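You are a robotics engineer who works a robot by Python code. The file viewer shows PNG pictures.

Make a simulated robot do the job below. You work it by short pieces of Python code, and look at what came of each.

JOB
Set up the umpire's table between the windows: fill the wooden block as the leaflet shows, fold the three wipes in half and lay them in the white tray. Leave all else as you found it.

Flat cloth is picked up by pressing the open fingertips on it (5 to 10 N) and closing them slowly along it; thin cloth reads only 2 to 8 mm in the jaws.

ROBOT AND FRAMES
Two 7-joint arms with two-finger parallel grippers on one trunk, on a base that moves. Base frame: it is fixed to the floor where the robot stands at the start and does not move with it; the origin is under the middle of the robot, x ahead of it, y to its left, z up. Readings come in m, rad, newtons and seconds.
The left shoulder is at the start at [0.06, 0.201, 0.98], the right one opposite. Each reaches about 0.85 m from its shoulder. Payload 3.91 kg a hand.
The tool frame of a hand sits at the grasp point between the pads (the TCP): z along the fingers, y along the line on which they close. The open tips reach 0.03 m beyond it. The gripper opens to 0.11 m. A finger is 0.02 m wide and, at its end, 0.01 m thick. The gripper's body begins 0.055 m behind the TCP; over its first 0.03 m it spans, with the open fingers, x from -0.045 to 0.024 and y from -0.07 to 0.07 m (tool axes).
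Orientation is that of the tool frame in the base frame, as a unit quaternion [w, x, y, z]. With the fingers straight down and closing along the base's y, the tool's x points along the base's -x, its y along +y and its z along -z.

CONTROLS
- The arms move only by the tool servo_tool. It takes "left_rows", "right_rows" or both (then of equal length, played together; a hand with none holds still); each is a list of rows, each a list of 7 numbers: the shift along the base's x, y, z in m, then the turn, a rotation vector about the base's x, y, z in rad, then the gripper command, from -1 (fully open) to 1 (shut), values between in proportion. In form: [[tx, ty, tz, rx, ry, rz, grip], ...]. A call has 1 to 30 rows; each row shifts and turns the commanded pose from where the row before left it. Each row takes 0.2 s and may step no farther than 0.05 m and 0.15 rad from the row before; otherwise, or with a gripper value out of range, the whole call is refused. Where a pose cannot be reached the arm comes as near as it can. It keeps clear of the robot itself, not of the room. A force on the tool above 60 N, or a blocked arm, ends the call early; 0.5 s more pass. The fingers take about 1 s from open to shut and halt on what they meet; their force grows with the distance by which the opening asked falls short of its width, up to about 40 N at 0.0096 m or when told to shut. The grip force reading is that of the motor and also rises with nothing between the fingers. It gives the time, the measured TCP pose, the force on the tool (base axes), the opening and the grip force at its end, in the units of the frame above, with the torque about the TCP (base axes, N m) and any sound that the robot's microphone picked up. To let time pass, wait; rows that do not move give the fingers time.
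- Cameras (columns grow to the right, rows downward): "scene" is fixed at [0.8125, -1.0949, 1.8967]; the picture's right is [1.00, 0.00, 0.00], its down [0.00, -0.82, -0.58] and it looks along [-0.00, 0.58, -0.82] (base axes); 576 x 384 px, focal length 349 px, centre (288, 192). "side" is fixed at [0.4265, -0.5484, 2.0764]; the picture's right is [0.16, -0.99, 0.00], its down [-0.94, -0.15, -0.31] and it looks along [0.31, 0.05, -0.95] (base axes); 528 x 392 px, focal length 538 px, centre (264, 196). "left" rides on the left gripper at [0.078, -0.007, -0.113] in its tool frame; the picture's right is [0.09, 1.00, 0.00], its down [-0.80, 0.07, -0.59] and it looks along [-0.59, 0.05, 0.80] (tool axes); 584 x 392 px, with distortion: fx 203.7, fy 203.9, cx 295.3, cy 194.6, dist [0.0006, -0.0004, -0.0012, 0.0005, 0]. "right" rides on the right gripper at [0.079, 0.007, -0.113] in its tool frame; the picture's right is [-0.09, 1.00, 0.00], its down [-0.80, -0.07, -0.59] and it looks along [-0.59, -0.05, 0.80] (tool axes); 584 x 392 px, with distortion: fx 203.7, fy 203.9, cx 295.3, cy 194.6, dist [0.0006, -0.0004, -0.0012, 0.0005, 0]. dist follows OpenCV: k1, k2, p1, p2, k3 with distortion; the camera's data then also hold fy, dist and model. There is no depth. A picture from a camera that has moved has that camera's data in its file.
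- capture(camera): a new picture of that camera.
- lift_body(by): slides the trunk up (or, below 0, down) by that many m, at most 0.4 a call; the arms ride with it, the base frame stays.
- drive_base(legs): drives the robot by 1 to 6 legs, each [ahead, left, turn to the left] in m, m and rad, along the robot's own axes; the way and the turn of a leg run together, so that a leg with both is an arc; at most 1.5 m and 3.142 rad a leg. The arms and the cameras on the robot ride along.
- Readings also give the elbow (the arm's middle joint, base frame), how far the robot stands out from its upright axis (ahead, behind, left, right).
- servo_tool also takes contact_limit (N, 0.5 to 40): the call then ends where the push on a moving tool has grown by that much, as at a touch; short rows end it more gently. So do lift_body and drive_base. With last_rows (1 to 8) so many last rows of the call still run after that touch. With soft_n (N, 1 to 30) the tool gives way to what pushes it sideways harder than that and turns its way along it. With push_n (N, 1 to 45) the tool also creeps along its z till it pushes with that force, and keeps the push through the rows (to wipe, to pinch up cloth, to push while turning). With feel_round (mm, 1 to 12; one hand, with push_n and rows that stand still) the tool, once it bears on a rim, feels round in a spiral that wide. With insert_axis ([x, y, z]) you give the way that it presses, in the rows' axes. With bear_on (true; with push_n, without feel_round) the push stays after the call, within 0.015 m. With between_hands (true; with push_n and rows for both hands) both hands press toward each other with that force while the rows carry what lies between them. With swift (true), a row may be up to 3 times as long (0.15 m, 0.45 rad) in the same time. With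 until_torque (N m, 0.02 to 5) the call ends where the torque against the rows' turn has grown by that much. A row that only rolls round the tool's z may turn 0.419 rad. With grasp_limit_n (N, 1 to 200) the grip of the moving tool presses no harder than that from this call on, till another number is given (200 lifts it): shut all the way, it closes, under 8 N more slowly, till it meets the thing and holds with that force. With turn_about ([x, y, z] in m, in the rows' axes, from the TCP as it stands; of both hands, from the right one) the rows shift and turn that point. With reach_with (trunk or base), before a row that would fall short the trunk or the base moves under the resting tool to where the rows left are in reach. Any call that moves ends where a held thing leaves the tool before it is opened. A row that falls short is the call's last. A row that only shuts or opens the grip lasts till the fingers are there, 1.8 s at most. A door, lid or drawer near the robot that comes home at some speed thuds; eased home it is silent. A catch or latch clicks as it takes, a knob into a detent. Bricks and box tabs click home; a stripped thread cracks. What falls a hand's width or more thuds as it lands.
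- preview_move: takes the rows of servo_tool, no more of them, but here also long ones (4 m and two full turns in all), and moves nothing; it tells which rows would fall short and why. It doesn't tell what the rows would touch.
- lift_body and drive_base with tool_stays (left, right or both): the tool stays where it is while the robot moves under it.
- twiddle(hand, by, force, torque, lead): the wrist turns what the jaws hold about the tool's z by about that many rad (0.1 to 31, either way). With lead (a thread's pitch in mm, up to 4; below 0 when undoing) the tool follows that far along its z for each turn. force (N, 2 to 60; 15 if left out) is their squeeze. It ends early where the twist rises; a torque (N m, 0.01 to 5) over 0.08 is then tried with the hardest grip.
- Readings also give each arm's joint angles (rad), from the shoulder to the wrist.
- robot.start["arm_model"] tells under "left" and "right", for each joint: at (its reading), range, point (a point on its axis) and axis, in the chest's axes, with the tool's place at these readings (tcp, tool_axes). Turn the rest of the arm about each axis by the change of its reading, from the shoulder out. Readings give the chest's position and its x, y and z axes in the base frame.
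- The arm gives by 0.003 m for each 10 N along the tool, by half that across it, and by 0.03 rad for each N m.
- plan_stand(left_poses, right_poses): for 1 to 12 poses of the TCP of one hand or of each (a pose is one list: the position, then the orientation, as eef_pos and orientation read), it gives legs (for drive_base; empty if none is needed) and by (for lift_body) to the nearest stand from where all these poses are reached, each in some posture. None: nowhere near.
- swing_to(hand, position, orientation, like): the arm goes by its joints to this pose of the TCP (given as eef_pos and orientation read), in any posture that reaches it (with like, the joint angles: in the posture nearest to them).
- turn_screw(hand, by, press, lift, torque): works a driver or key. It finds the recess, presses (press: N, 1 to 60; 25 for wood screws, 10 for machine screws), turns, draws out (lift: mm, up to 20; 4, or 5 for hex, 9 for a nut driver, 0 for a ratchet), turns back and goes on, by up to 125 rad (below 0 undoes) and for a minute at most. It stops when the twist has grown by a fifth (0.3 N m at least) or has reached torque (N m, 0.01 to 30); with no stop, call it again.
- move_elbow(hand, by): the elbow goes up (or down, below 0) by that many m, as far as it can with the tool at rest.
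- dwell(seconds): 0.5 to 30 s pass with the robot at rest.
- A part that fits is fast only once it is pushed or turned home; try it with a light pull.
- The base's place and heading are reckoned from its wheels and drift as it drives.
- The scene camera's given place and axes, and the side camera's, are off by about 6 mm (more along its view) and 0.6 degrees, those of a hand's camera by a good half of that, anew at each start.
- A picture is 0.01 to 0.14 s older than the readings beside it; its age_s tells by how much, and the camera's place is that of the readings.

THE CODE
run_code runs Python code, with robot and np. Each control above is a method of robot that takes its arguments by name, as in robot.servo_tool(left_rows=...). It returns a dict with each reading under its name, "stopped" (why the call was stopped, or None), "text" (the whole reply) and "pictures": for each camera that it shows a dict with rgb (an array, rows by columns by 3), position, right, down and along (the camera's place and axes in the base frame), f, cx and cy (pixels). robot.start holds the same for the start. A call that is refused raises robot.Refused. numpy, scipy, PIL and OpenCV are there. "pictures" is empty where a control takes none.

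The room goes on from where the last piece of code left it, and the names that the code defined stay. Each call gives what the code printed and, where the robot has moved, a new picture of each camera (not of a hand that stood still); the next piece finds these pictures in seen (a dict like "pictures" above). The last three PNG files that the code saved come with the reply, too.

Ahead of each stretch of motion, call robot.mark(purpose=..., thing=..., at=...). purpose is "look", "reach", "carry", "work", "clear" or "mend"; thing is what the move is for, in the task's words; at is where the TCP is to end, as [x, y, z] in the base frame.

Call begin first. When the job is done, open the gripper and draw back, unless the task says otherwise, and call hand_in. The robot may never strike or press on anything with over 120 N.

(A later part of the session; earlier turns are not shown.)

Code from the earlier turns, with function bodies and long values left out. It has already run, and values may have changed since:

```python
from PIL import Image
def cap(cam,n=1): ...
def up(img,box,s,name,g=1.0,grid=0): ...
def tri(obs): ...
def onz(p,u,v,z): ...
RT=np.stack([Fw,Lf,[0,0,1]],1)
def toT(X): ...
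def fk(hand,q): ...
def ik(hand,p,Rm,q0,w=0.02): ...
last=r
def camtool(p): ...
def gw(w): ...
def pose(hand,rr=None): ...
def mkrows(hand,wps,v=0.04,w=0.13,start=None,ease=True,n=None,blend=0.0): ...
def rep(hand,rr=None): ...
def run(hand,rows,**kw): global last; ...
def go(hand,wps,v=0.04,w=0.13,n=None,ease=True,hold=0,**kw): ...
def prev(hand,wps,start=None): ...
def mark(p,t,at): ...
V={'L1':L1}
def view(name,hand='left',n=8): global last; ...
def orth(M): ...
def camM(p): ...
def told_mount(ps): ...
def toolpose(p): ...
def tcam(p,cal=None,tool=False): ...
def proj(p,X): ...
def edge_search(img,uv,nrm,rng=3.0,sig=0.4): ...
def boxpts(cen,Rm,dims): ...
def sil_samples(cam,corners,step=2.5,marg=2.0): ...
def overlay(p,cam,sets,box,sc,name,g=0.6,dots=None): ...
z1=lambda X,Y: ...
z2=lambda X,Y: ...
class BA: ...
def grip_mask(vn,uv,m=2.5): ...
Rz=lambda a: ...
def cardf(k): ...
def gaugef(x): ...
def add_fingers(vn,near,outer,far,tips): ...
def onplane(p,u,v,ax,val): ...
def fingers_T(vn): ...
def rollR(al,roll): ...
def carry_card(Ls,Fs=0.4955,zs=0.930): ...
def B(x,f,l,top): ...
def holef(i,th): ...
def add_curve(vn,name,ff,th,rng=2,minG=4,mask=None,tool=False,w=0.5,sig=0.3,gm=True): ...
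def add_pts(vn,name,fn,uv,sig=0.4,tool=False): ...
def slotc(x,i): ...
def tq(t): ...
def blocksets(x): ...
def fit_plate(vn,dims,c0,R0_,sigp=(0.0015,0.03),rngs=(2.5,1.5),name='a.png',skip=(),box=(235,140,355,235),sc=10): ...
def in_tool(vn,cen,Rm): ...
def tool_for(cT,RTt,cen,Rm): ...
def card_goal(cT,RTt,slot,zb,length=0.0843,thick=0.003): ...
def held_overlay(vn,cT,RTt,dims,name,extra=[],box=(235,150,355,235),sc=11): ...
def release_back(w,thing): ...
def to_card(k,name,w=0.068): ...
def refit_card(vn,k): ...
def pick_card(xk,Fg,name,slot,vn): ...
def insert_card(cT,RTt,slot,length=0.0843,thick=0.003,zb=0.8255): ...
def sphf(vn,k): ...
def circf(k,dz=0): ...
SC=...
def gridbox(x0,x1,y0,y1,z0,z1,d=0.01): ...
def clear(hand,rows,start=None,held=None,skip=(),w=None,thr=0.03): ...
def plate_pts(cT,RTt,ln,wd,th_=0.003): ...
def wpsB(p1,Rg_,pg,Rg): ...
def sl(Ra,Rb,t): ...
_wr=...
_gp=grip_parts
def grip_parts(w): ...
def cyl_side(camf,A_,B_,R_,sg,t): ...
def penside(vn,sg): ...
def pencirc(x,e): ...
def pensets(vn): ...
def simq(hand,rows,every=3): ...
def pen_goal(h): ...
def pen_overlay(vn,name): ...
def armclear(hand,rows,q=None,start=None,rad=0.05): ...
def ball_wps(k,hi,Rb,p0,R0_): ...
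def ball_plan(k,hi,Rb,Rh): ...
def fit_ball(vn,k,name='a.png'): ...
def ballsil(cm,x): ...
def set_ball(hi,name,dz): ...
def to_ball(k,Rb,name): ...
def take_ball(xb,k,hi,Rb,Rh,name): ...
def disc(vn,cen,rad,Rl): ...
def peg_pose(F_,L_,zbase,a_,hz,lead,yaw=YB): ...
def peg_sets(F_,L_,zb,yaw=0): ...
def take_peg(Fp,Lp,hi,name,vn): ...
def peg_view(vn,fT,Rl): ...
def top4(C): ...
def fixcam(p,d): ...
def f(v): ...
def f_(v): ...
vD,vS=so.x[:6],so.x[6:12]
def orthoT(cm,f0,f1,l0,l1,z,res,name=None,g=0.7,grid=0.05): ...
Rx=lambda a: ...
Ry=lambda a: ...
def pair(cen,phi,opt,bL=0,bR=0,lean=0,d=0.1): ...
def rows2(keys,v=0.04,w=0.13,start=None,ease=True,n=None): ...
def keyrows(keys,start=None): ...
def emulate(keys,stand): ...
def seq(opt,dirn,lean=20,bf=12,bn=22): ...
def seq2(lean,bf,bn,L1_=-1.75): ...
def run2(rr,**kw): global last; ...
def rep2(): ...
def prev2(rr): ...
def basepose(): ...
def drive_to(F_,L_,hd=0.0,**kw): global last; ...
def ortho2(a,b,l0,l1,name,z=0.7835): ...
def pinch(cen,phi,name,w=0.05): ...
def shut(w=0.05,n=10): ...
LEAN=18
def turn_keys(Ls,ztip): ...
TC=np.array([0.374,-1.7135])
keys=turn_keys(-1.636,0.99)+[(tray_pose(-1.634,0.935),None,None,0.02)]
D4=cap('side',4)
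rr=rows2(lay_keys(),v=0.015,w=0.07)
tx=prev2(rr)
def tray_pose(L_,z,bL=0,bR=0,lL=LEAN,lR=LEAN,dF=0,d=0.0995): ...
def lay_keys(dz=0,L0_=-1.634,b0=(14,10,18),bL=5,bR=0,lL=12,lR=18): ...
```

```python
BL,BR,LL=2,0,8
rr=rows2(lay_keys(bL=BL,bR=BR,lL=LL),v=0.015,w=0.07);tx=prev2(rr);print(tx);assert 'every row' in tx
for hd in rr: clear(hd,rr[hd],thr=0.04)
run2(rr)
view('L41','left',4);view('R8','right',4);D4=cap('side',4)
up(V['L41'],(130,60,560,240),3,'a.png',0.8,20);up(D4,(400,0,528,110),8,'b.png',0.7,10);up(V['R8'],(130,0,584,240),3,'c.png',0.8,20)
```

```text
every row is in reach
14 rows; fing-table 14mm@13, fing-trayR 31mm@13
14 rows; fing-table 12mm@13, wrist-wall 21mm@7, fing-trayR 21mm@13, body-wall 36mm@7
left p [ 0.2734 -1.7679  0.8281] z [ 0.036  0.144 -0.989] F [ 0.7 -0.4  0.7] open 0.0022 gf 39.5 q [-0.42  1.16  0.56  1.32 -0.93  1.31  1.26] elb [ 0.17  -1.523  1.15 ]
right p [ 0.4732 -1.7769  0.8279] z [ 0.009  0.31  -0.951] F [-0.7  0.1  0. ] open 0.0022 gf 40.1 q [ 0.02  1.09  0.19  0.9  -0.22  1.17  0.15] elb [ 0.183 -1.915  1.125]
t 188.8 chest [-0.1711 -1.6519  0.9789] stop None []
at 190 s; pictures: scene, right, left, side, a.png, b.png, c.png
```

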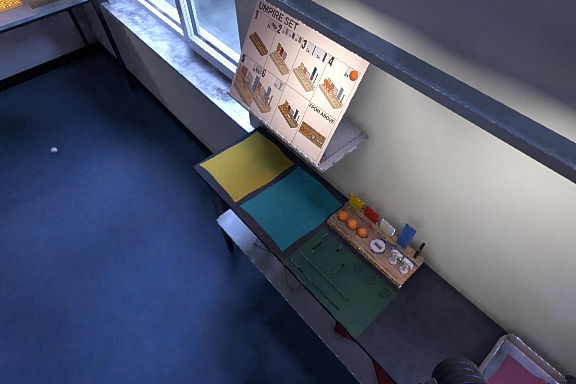

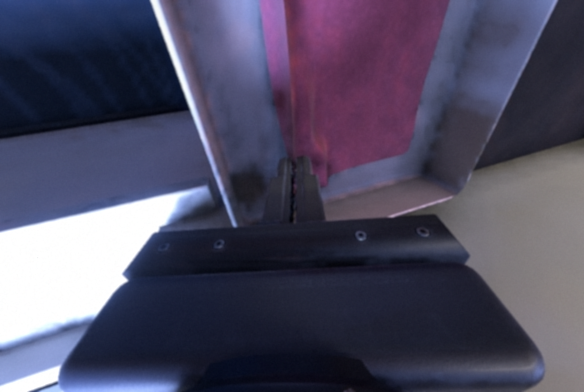

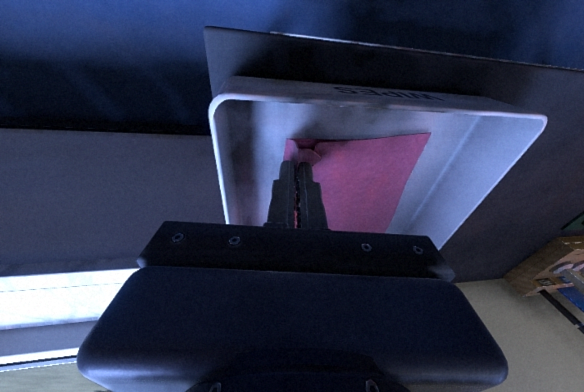

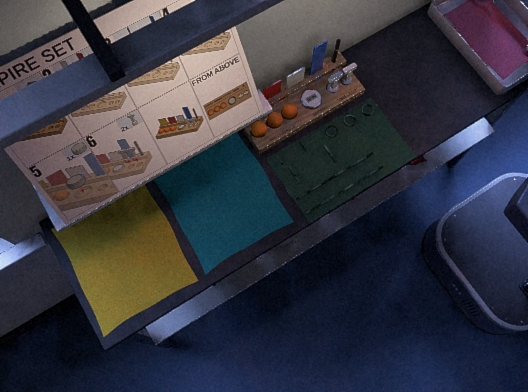

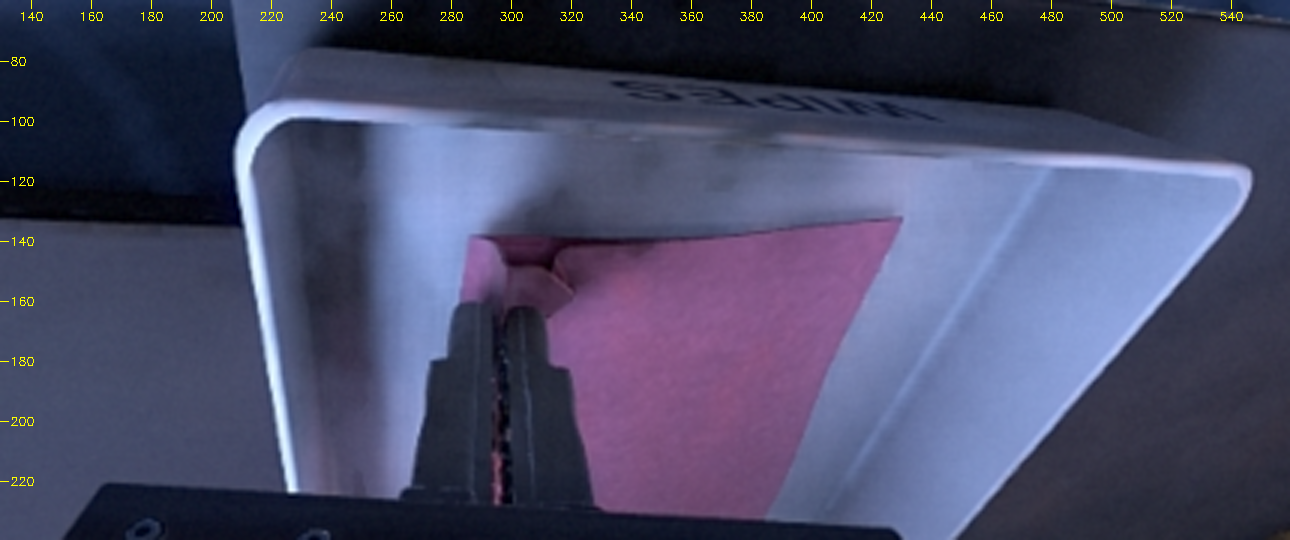

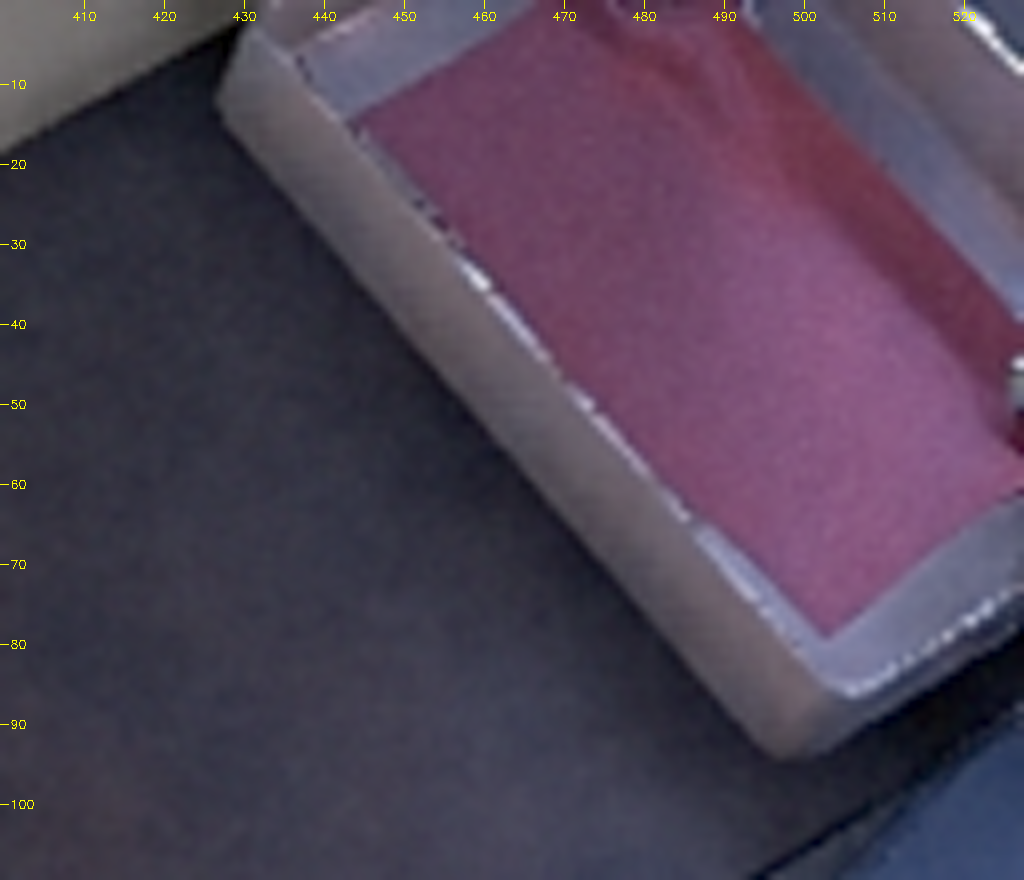

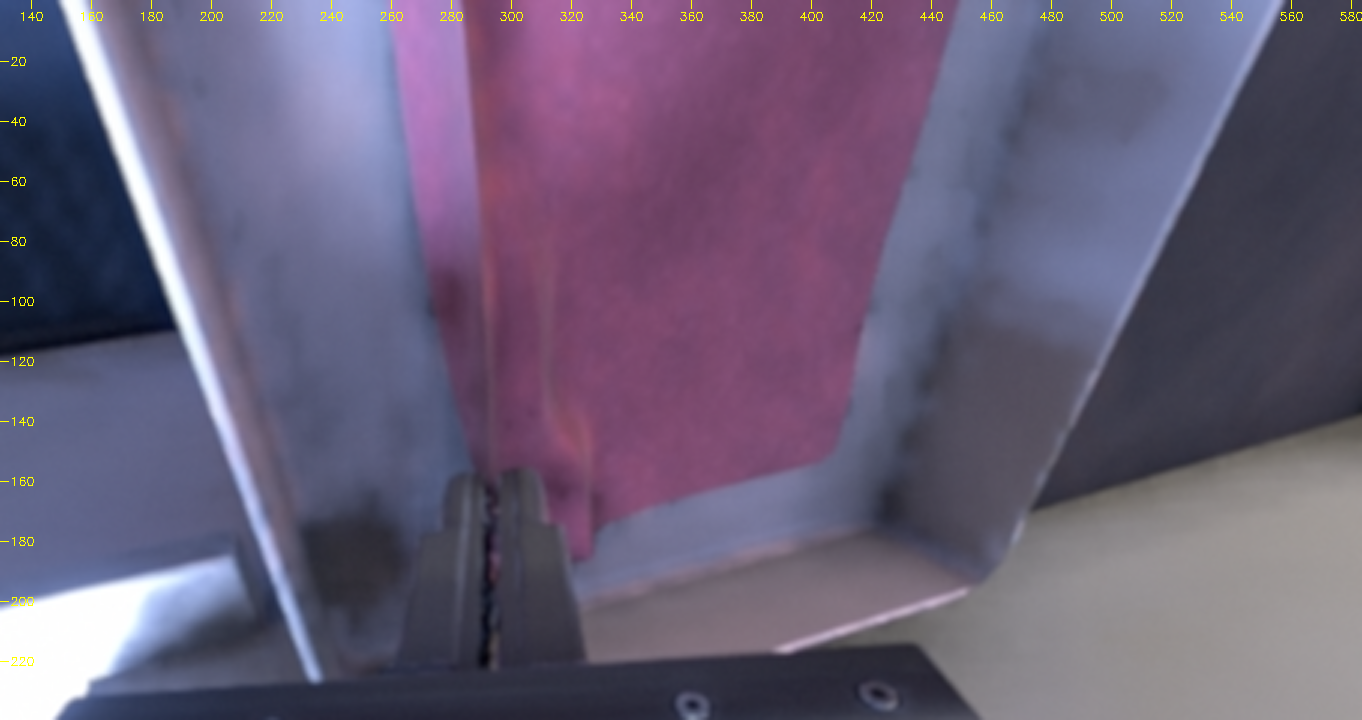

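```python
cl,cr=tcam(V['L41']),tcam(V['R8'])
print(onz(cl,430.5,132,0.788),onz(cr,408,152,0.788),'bulge',onz(cl,286,139,0.79),'wall',onz(cl,215,130,0.828),onz(cl,228,200,0.828),onz(cr,190,100,0.828),onz(cr,226,200,0.828))
rr=rows2([(tray_pose(-1.779,0.799,BL,BR,LL,15),)],v=0.004,ease=False);print(prev2(rr));run2(rr,contact_limit=4)
mark('clear','pink wipe',tray_pose(-1.775,0.86,BL,BR,LL,15)['left'][0])
z=[[0,0,0,0,0,0,gw(0.014)]];run2({'left':z,'right':z})
view('L42','left',3);up(V['L42'],(220,100,450,240),5,'a.png',0.8,20)
rr=rows2([(tray_pose(-1.779,0.825,BL,BR,LL,15),None,None,0.01),(tray_pose(-1.765,0.87,BL,BR,LL,15),None,None,0.025)]);tx=prev2(rr);print(tx);assert 'every row' in tx;run2(rr)
view('L43','left',4);view('R9','right',4);D4=cap('side',4)
up(V['L43'],(200,40,500,240),4,'b.png',0.8,20);up(V['R9'],(180,0,480,240),4,'c.png',0.8,20)
```

```text
[ 0.2437 -1.6475  0.788 ] [ 0.494  -1.6458  0.788 ] bulge [ 0.2513 -1.7714  0.79  ] wall [ 0.2305 -1.8146  0.828 ] [ 0.279  -1.8137  0.828 ] [ 0.4099 -1.8208  0.828 ] [ 0.467  -1.8219  0.828 ]
every row is in reach
left p [ 0.2732 -1.7822  0.8289] z [ 0.031  0.142 -0.989] F [ 0.9 -0.2  0.5] open 0.0022 gf 39.9 q [-0.44  1.18  0.56  1.27 -0.92  1.33  1.25] elb [ 0.17  -1.535  1.145]
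right p [ 0.4733 -1.788   0.8279] z [-0.003  0.26  -0.966] F [-0.6  0.2  0. ] open 0.0022 gf 39.8 q [ 0.01  1.09  0.16  0.88 -0.25  1.2   0.16] elb [ 0.184 -1.912  1.126]
t 191.3 chest [-0.171  -1.6519  0.9789] stop None []
left p [ 0.2733 -1.7824  0.8281] z [ 0.03   0.143 -0.989] F [ 0.1 -0.2  0.4] open 0.0142 gf 0.0 q [-0.44  1.19  0.56  1.26 -0.92  1.33  1.24] elb [ 0.17  -1.535  1.144]
right p [ 0.4738 -1.7882  0.8279] z [-0.001  0.259 -0.966] F [ 0.1  0.3 -0.2] open 0.0142 gf 0.1 q [ 0.01  1.09  0.16  0.88 -0.25  1.2   0.16] elb [ 0.184 -1.912  1.126]
t 192.1 chest [-0.171  -1.6519  0.9789] stop None []
every row is in reach
left p [ 0.2728 -1.7669  0.9002] z [ 0.04   0.132 -0.99 ] F [ 0.1 -0.3  0.3] open 0.0142 gf 0.0 q [-0.44  1.05  0.61  1.27 -0.86  1.44  1.21] elb [ 0.153 -1.511  1.18 ]
right p [ 0.4732 -1.7738  0.8997] z [ 0.003  0.258 -0.966] F [ 0.3  0.2 -0.1] open 0.0142 gf 0.1 q [-0.06  1.02  0.16  0.81 -0.23  1.34  0.2 ] elb [ 0.171 -1.901  1.153]
t 193.7 chest [-0.1712 -1.6517  0.9793] stop None []
at 194 s; pictures: scene, right, left, side, a.png, b.png, c.png
```

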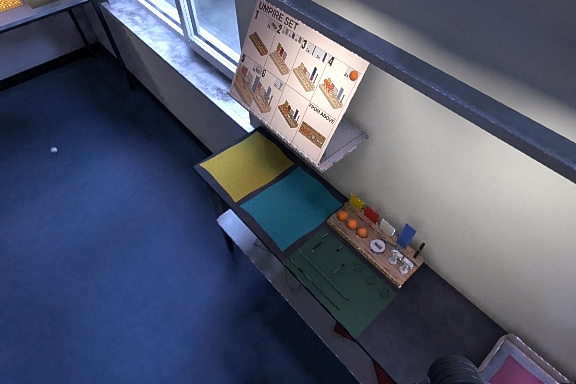

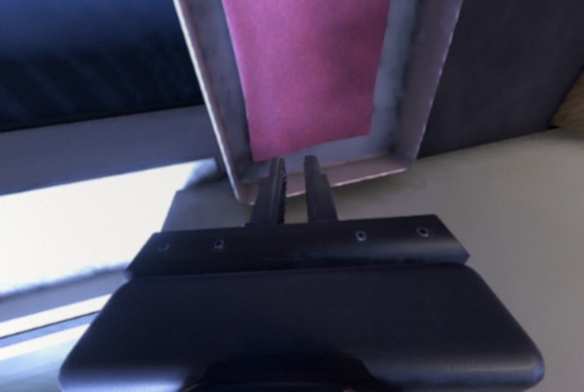

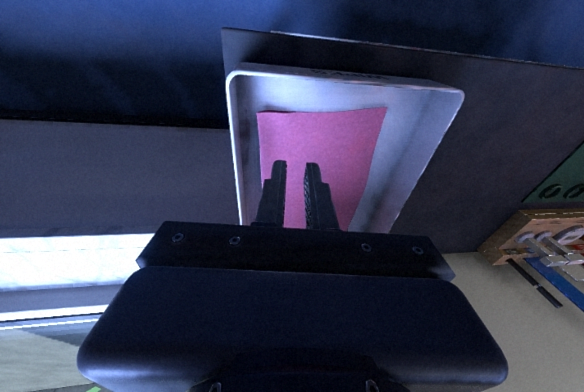

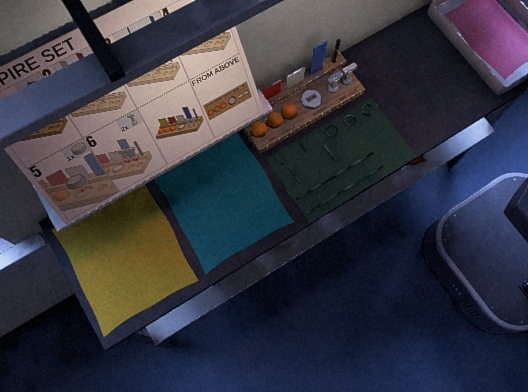

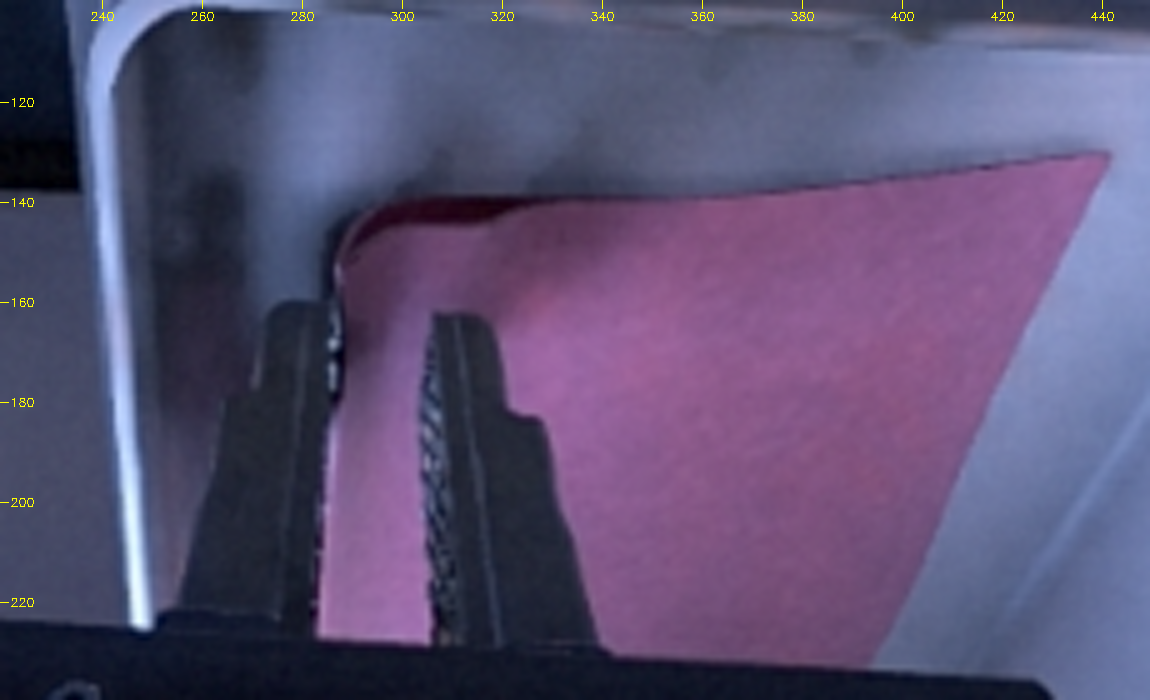

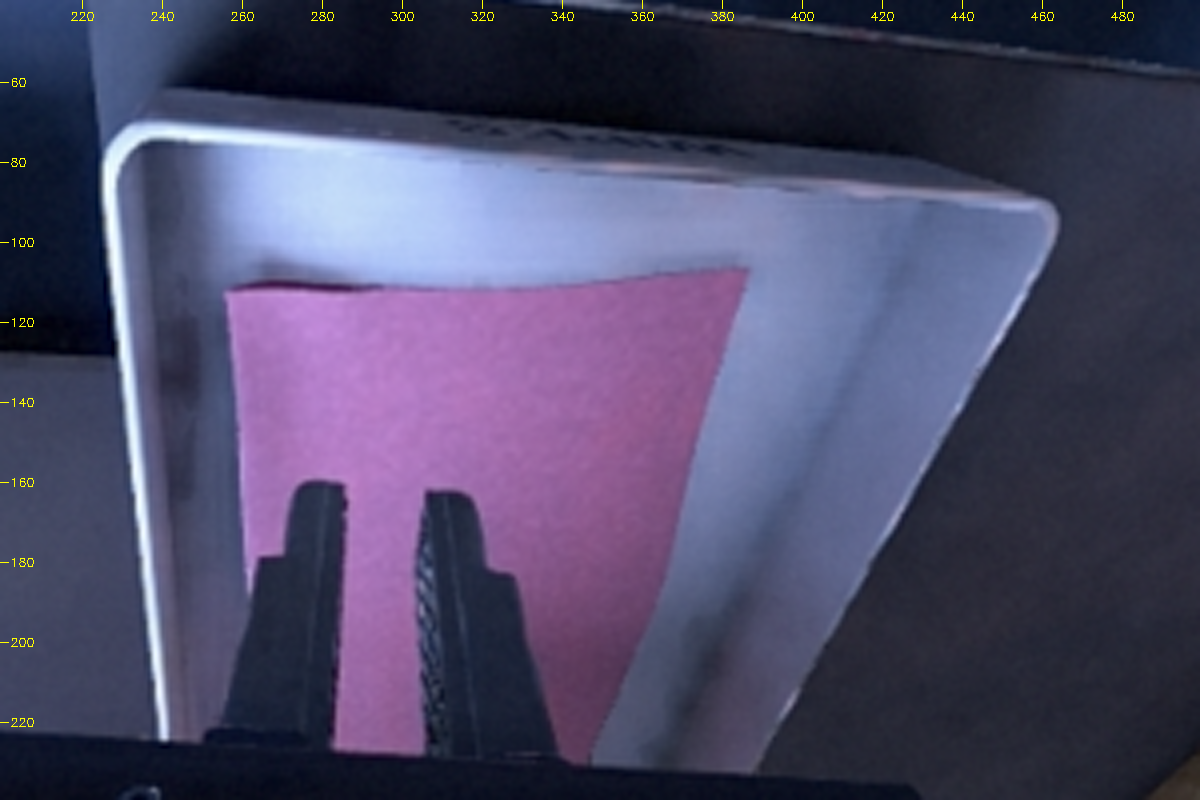

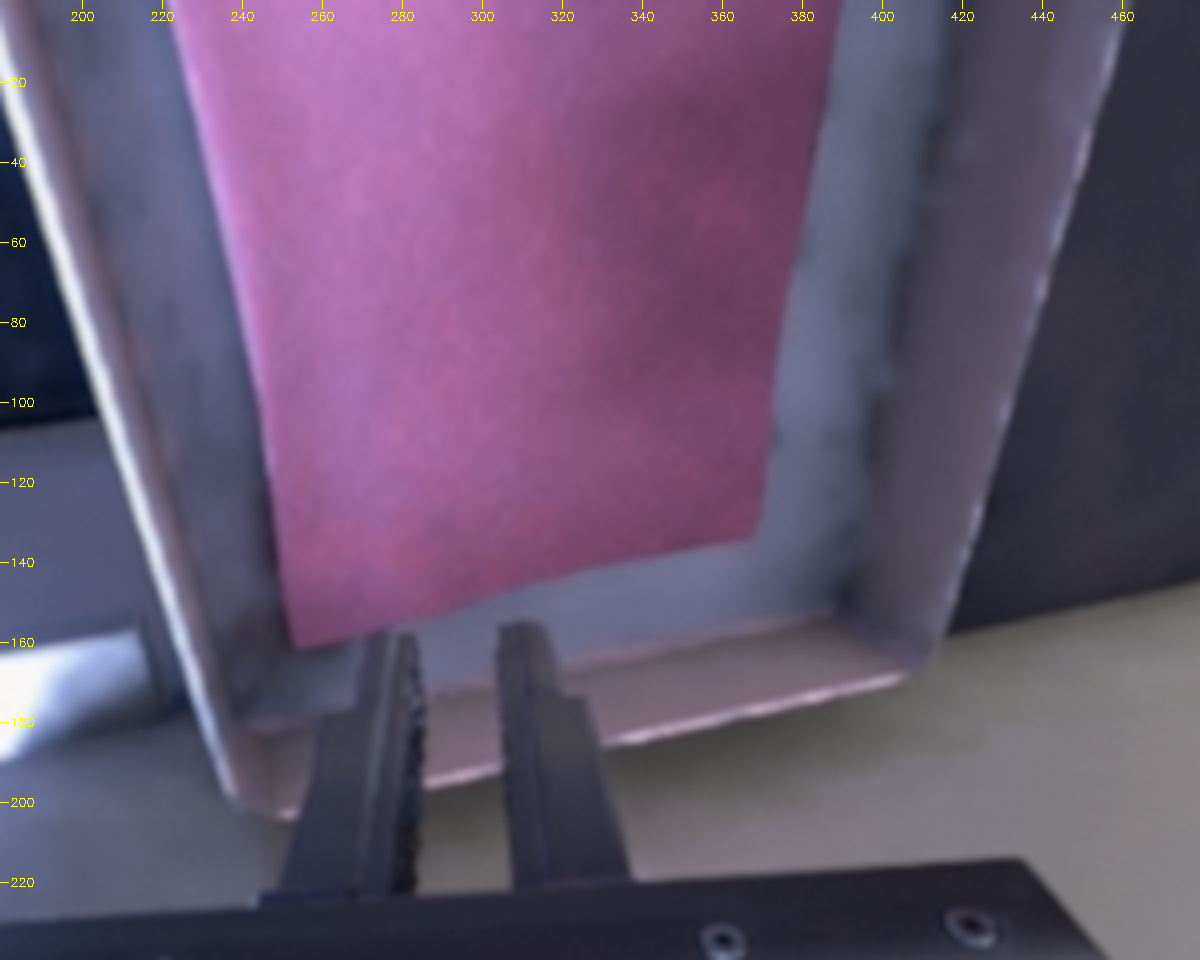

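```python
print(SC)
ps=cap('scene',4);pd=cap('side',4)
Image.fromarray(ps['rgb']).resize((1152,768),Image.BICUBIC).save('scene.png')
Image.fromarray(pd['rgb']).resize((1056,784),Image.BICUBIC).save('side.png')
```

```text
{'table': (0.195, 0.56, -1.86, -0.41, 0.7, 0.7835), 'wall': (0.555, 0.7, -2.5, -0.3, 0, 2), 'shelf': (0.36, 0.56, -0.975, -0.5, 1.1, 1.6), 'block': (0.42, 0.548, -1.306, -0.975, 0.78, 0.8085), 'ledge': (0.511, 0.548, -1.306, -0.975, 0.78, 0.8235), 'cY': (0.526, 0.536, -1.039, -0.983, 0.8, 0.88), 'cR': (0.525, 0.535, -1.108, -1.053, 0.8, 0.88), 'cW': (0.524, 0.534, -1.178, -1.122, 0.8, 0.88), 'gaugeU': (0.524, 0.537, -1.24, -1.2, 0.8, 0.947), 'penU': (0.521, 0.536, -1.285, -1.27, 0.8, 0.921), 'ball0': (np.float64(0.4531798265871061), np.float64(0.49317982658710613), np.float64(-1.0227762042110364), np.float64(-0.9827762042110364), 0.8, 0.838), 'ball1': (np.float64(0.4525593085159842), np.float64(0.49255930851598423), np.float64(-1.0707279804039844), np.float64(-1.0307279804039844), 0.8, 0.838), 'ball2': (np.float64(0.45194993335401823), np.float64(0.49194993335401827), np.float64(-1.1178186659843483), np.float64(-1.0778186659843483), 0.8, 0.838), 'watchP': (0.444, 0.498, -1.194, -1.14, 0.8, 0.8175), 'P2': (0.463, 0.477, -1.298, -1.259, 0.857, 0.872), 'P2s': (0.463, 0.477, -1.2855, -1.2715, 0.8, 0.86), 'P1': (0.463, 0.477, -1.254, -1.215, 0.857, 0.872), 'P1s': (0.463, 0.477, -1.2415, -1.2275, 0.8, 0.86), 'trayL': (0.214, 0.533, -1.609, -1.603, 0.78, 0.829), 'trayR': (0.214, 0.533, -1.821, -1.815, 0.78, 0.829), 'trayF': (0.212, 0.219, -1.821, -1.603, 0.78, 0.829), 'trayB': (0.528, 0.534, -1.821, -1.603, 0.78, 0.829)}
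at 194 s; pictures: scene.png, side.png
```

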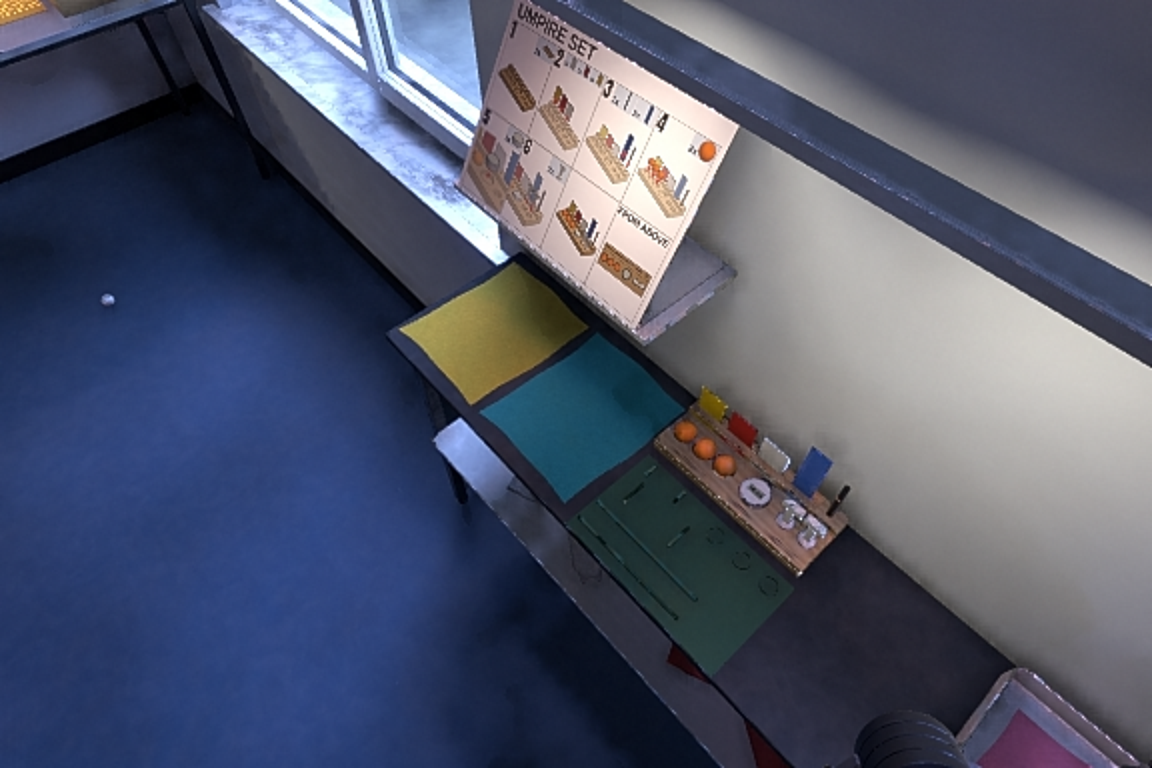

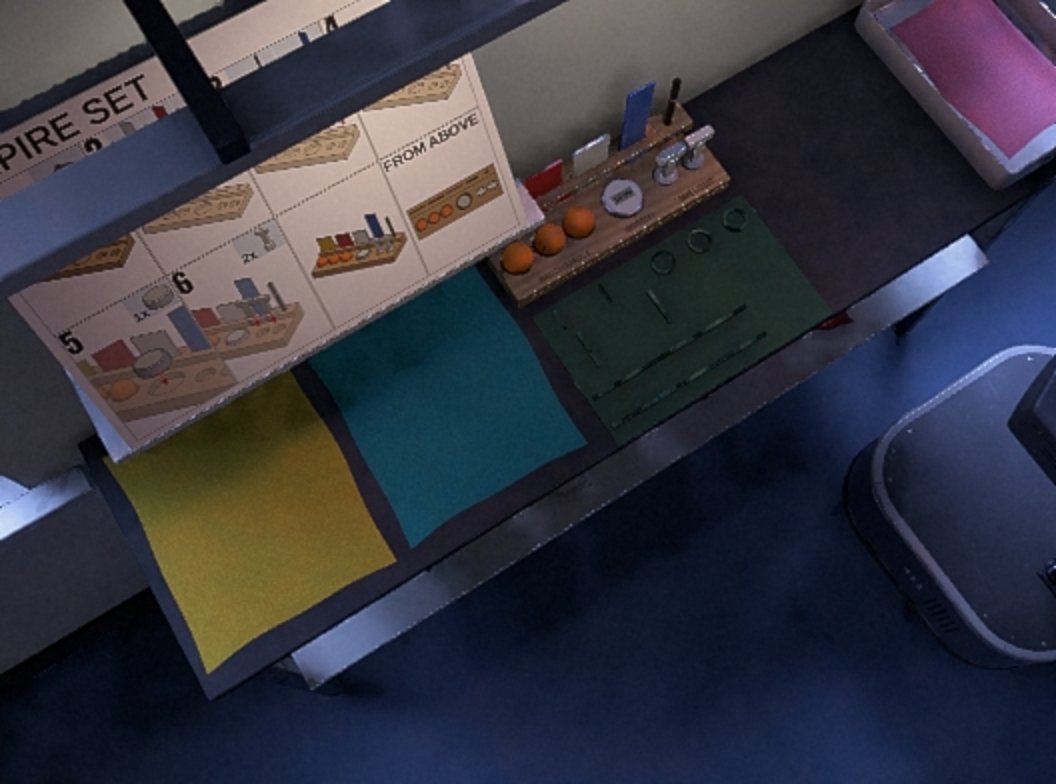

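```python
print(_wr.min(0),_wr.max(0))
for k,v in _gp(0.05).items(): print(k,v.min(0).round(3),v.max(0).round(3))
Lb=-1.654
def armq(hand,P,Rm,ch,Rc,q):
    q,e=ik(hand,Rc.T@(P-ch),Rc.T@Rm,q);pts=fk(hand,q)[2]
    return q,e,np.array([Rc@p_+ch for p_ in pts])
ch=toT(last['chest position']);Rc=RT.T@np.array(last['chest axes']).T
for hd in('left','right'):
    q,e,pts=armq(hd,*pose(hd),ch,Rc,np.array(last[hd+'_joint angles']));print(hd,q.round(2),e,pts.round(3))
for dl in(0.0,0.06,0.12):
    keys=[pair([0.36,-1.73+dl*0.3,0.88],62,2,1,0,12),pair([0.335,-1.69+dl*0.65,0.88],30,2,0,0,15),pair([0.32,Lb+dl,0.87],-2,2,0,0,16),pair([0.36,Lb+dl,0.83],-2,2,0,0,15),pair([0.38,Lb+dl,0.7895],-2,2)]
    kr=keyrows(keys);print(dl,robot.preview_move(left_rows=kr['left'],right_rows=kr['right'])['text'])
```

```text
[-0.0617 -0.0619 -0.2666] [ 0.062   0.0618 -0.13  ]
fing [-0.01  -0.04  -0.055] [0.01 0.04 0.03]
body [-0.045 -0.072 -0.125] [ 0.03   0.072 -0.055]
cam [ 0.03 -0.03 -0.14] [ 0.105  0.03  -0.1  ]
wrist [-0.05  -0.055 -0.26 ] [ 0.05   0.055 -0.125]
left [-0.44  1.06  0.61  1.26 -0.87  1.44  1.21] 4.024308186470534e-06 [[-0.112 -1.505  0.828]
 [-0.111 -1.45   0.979]
 [-0.031 -1.468  1.039]
 [ 0.155 -1.511  1.178]
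 [ 0.19  -1.602  1.154]
 [ 0.265 -1.794  1.103]
 [ 0.267 -1.785  1.034]]
right [-0.06  1.02  0.16  0.8  -0.23  1.34  0.2 ] 8.484875077991211e-06 [[-0.114 -1.798  0.828]
 [-0.114 -1.853  0.98 ]
 [-0.028 -1.867  1.031]
 [ 0.174 -1.9    1.15 ]
 [ 0.269 -1.876  1.133]
 [ 0.473 -1.827  1.098]
 [ 0.473 -1.809  1.03 ]]
0.0 every row is in reach
0.06 every row is in reach
0.12 every row is in reach
at 194 s; pictures: scene, side
```

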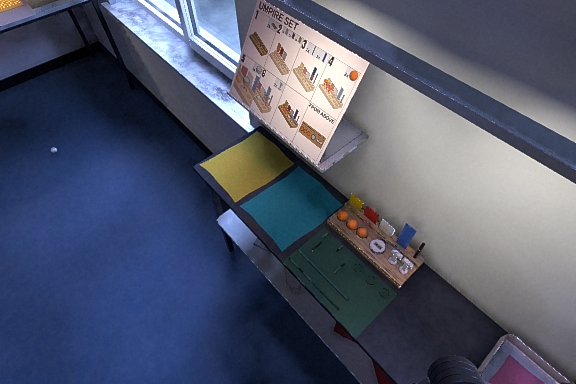

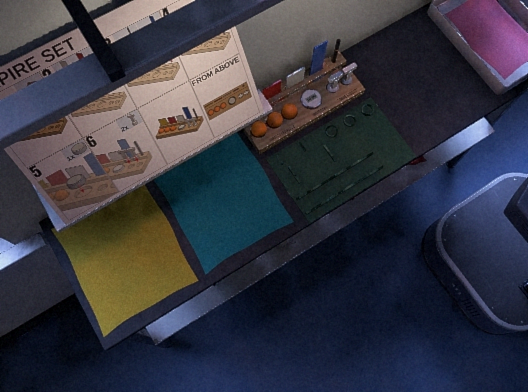

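```python
ps=cap('scene',10);pd=cap('side',10)
up(ps['f32'],(300,110,380,185),12,'a.png',0.7,10)
up(pd['f32'],(235,70,295,130),14,'b.png',0.7,10)
up(ps['f32'],(215,70,275,130),14,'c.png',0.7,10)
```

```text
at 194 s; pictures: a.png, b.png, c.png
```

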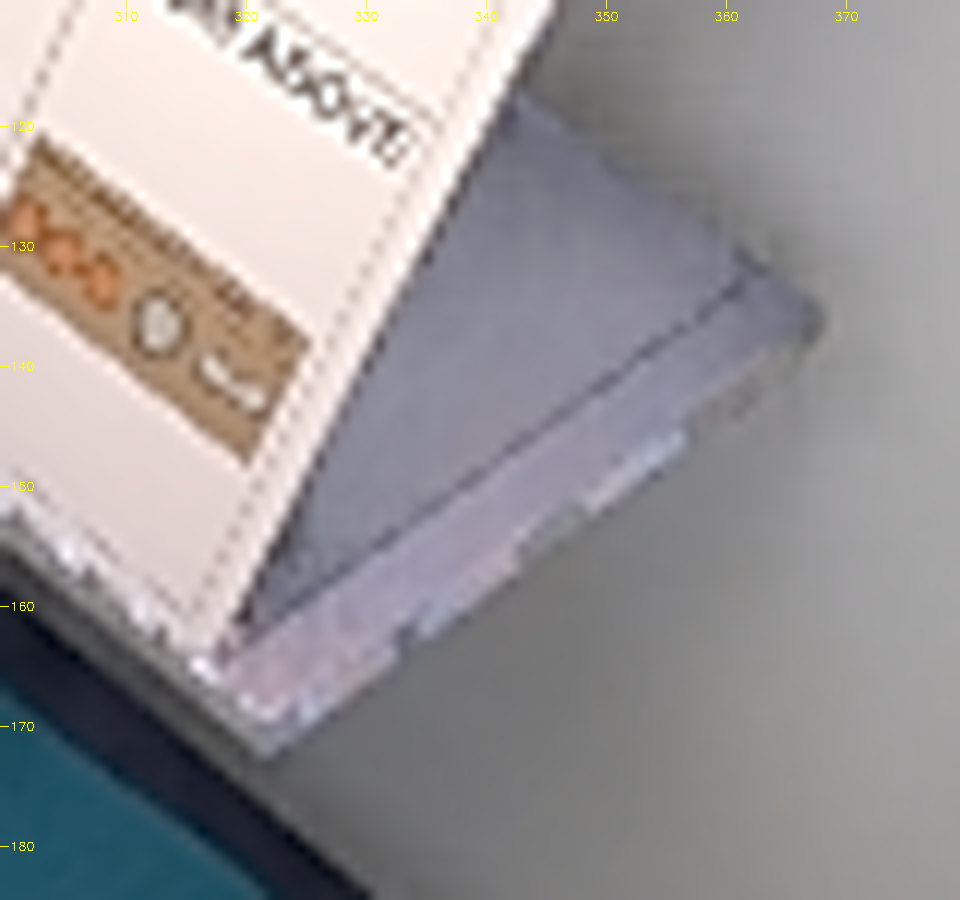

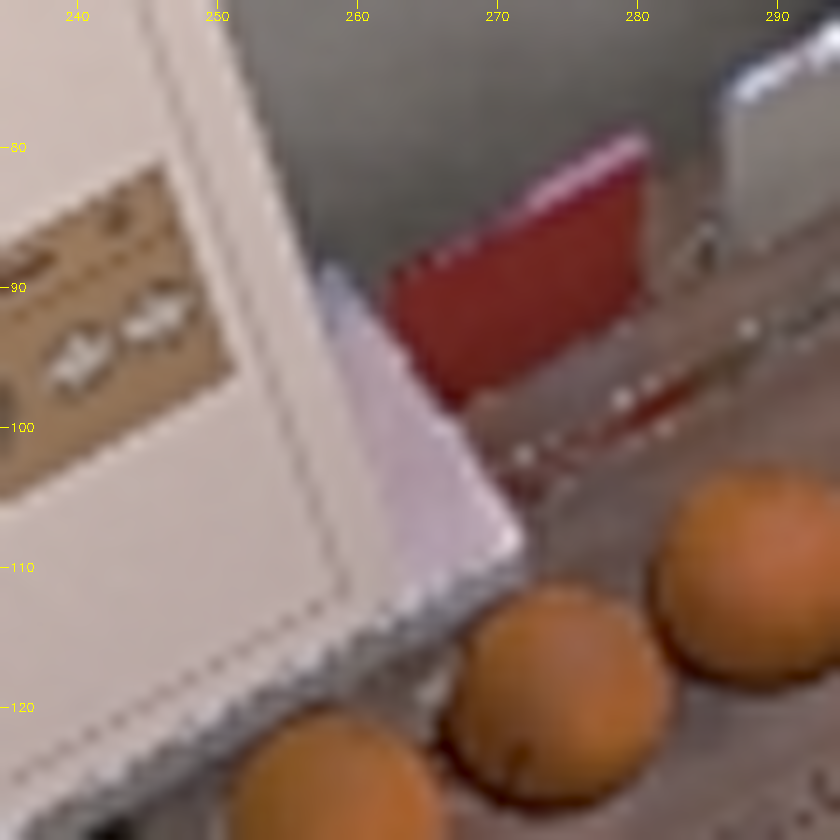

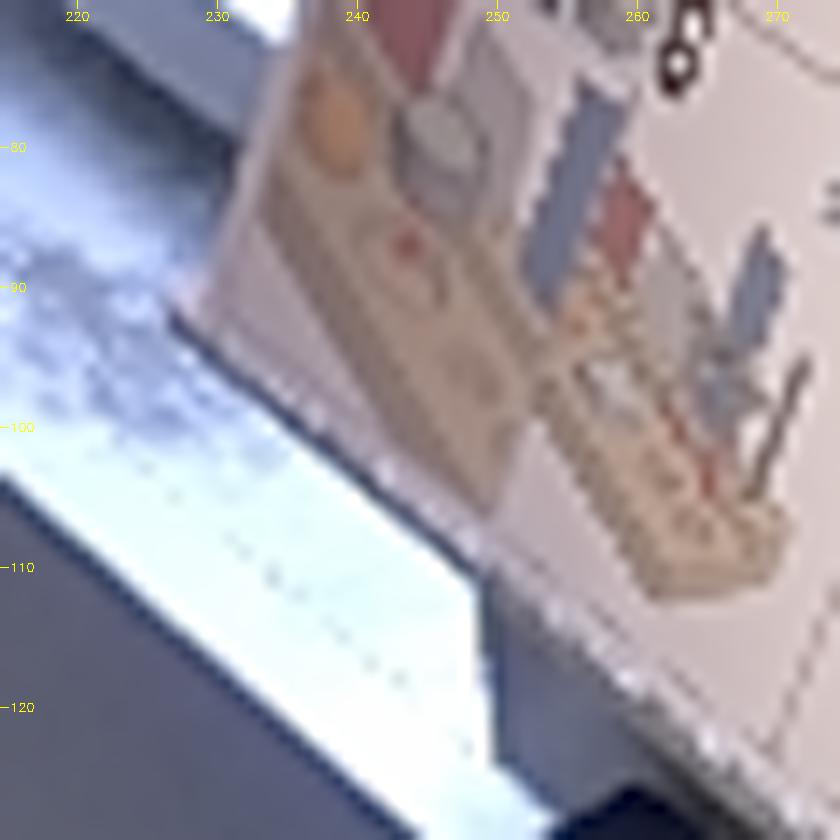

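```python
cS=fixcam(ps,vS);cD=fixcam(pd,vD)
print('top FR',tri([(cS,321.7+.5,169.6+.5),(cD,271.7+.5,108.2+.5)]))
print('bot FR',tri([(cS,321.7+.5,172.8+.5),(cD,271.7+.5,110.7+.5)]))
print('top BR',tri([(cS,368+.5,135+.5),(cD,258+.5,88+.5)]))
print('top FL',tri([(cS,226.5+.5,90.5+.5),(cD,57.5+.5,229+.5)]))
def simarm(keys,standL,chz=0.979,q0=None,rad=0.062,n=6,hdg=-0.7):
    chT=np.array([-0.172,standL,chz]);Rc_=Rz(np.radians(hdg));out={}
    for hd in('left','right'):
        q=np.array(last[hd+'_joint angles']) if q0 is None else q0[hd];res=[]
        for a,b in zip(keys[:-1],keys[1:]):
            best=(9,)
            for t in np.linspace(0,1,n+1)[1:]:
                P=a[hd][0]*(1-t)+b[hd][0]*t;Rm=sl(a[hd][1],b[hd][1],t)
                q,e,pts=armq(hd,P,Rm,chT,Rc_,q)
                X=np.vstack([pts[3]+(pts[5]-pts[3])*np.linspace(0,1,15)[:,None]]);bb=SC['shelf']
                dd=np.maximum(np.array(bb[0::2])-X,X-np.array(bb[1::2]));dd[:,1]=0
                d=np.linalg.norm(np.maximum(dd,0),axis=1).min()-rad
                if d<best[0]: best=(round(d,3),pts[3].round(2).tolist(),pts[5].round(3).tolist(),round(e,3))
            res.append(best)
        print(hd,q.round(2));[print('  ',r_) for r_ in res];out[hd]=q
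    return out
cur={hd:pose(hd) for hd in('left','right')}
dl=0.06
keys=[cur,pair([0.36,-1.73+dl*0.3,0.88],62,2,1,0,12),pair([0.335,-1.69+dl*0.65,0.88],30,2,0,0,15),pair([0.30,Lb+dl,0.86],-2,2,0,0,16),pair([0.36,Lb+dl,0.83],-2,2,0,0,15),pair([0.38,Lb+dl,0.7895],-2,2),pair([0.38,Lb+dl,0.781],-2,2)]
for chz in(0.979,0.88): simarm(keys,Lb,chz)
```

```text
top FR (array([ 0.3665, -0.9681,  1.1385]), [np.float64(0.0006050268380515951), np.float64(0.0006050268380516381)])
bot FR (array([ 0.3674, -0.9691,  1.1245]), [np.float64(0.00019748699825359743), np.float64(0.00019748699825383108)])
top BR (array([ 0.4518, -0.9859,  1.1877]), [np.float64(0.05753497683029619), np.float64(0.057534976830296305)])
top FL (array([ 0.3745, -0.5146,  1.1385]), [np.float64(0.0005028307545420345), np.float64(0.0005028307545418615)])
left [ 0.35  1.01  0.77  1.4  -1.06  1.25 -0.9 ]
   (np.float64(0.036), [0.15, -1.5, 1.18], [0.262, -1.78, 1.104], np.float64(0.0))
   (np.float64(0.055), [0.13, -1.41, 1.21], [0.243, -1.689, 1.109], np.float64(0.0))
   (np.float64(0.06), [0.05, -1.27, 1.21], [0.239, -1.492, 1.086], np.float64(0.0))
   (np.float64(0.01), [0.11, -1.28, 1.17], [0.303, -1.492, 1.057], np.float64(0.0))
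   (np.float64(-0.003), [0.14, -1.29, 1.14], [0.356, -1.493, 1.037], np.float64(0.0))
   (np.float64(-0.0), [0.16, -1.3, 1.12], [0.383, -1.494, 1.023], np.float64(0.0))
right [-0.5   1.02 -0.29  1.29 -0.1   0.97  1.98]
   (np.float64(-0.062), [0.17, -1.9, 1.16], [0.464, -1.823, 1.1], np.float64(0.0))
   (np.float64(-0.062), [0.13, -1.89, 1.21], [0.409, -1.797, 1.109], np.float64(0.0))
   (np.float64(-0.016), [0.07, -1.86, 1.26], [0.314, -1.756, 1.103], np.float64(0.0))
   (np.float64(0.015), [0.07, -1.79, 1.25], [0.296, -1.692, 1.057], np.float64(0.0))
   (np.float64(-0.01), [0.13, -1.79, 1.2], [0.376, -1.694, 1.025], np.float64(0.0))
   (np.float64(-0.009), [0.14, -1.79, 1.2], [0.376, -1.694, 1.023], np.float64(0.0))
left [ 0.31  0.88  0.86  1.32 -0.96  1.44 -0.95]
   (np.float64(0.036), [0.13, -1.5, 1.11], [0.262, -1.78, 1.104], np.float64(0.0))
   (np.float64(0.055), [0.11, -1.41, 1.14], [0.243, -1.689, 1.109], np.float64(0.0))
   (np.float64(0.06), [0.02, -1.28, 1.14], [0.239, -1.492, 1.086], np.float64(0.0))
   (np.float64(0.01), [0.07, -1.28, 1.11], [0.303, -1.492, 1.057], np.float64(0.0))
   (np.float64(-0.002), [0.11, -1.29, 1.08], [0.343, -1.493, 1.042], np.float64(0.0))
   (np.float64(0.011), [0.14, -1.31, 1.06], [0.383, -1.494, 1.023], np.float64(0.0))
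right [-0.49  0.87 -0.17  1.21 -0.21  1.21  2.05]
   (np.float64(-0.062), [0.16, -1.89, 1.07], [0.464, -1.823, 1.1], np.float64(0.0))
   (np.float64(-0.062), [0.11, -1.89, 1.13], [0.409, -1.797, 1.109], np.float64(0.0))
   (np.float64(-0.016), [0.04, -1.88, 1.18], [0.314, -1.756, 1.103], np.float64(0.0))
   (np.float64(0.015), [0.04, -1.83, 1.18], [0.296, -1.692, 1.057], np.float64(0.0))
   (np.float64(0.0), [0.08, -1.83, 1.16], [0.336, -1.693, 1.042], np.float64(0.0))
   (np.float64(0.003), [0.11, -1.82, 1.13], [0.376, -1.694, 1.023], np.float64(0.0))
at 194 s; pictures: none, as the robot has not moved
```

```python
SC['shelf']=(0.364,0.56,-0.975,-0.51,1.12,1.6)
for dzc in(-0.06,-0.10,-0.14):
  for sL in(-1.70,):
    dl=0.06
    keys=[pair([0.36,sL-0.05,0.88],62,2,1,0,12),pair([0.335,sL,0.88],30,2,0,0,15),pair([0.30,sL+dl,0.86],-2,2,0,0,16),pair([0.38,sL+dl,0.781],-2,2),pair([0.27,sL+dl,0.99],-2,2,0,0,18,0.099),
      pair([0.32,-1.635,0.99],30,2,3,2,18,0.099),pair([0.355,-1.635,0.99],62,2,6,4,18,0.099),tray_pose(-1.634,0.975,8,6,14,18),tray_pose(-1.634,0.939,8,6,14,18)]+[k[0] for k in lay_keys(0.004,b0=(8,6,14),bL=2,bR=0,lL=8)]+[tray_pose(-1.779,0.803,2,0,8,15),tray_pose(-1.765,0.87,2,0,8,15)]
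    print(dzc,sL,emulate(keys,(-0.172,sL,-0.7,dzc)))
```

```text
-0.06 -1.7 right hand would fall short: row 8 (row 8: joint 4 at its end (1 is at the shoulder); short by 0.007 m and 0.052 rad; the last pose is in reach with the trunk moved by 0.1 m; with reach_with the robot looks for a place from which the rows are in reach)
-0.1 -1.7 right hand would fall short: row 8, 9, 10 (row 8: joint 4 at its end (1 is at the shoulder); short by 0.03 m and 0.244 rad; the last pose is in reach with the trunk moved by 0.15 m; with reach_with the robot looks for a place from which the rows are in reach)
-0.14 -1.7 right hand would fall short: row 8, 9, 10, 11 (row 8: joint 4 at its end (1 is at the shoulder); short by 0.058 m and 0.454 rad; no clear posture reaches the last pose from here; it does with the base 0.1 m ahead and 0.0 to the left; it does with the tool turned by [0.262, -0.017, -0.052] rad about the base axes; with reach_with the robot looks for a place from which the rows are in reach)
at 194 s; pictures: scene, side
```

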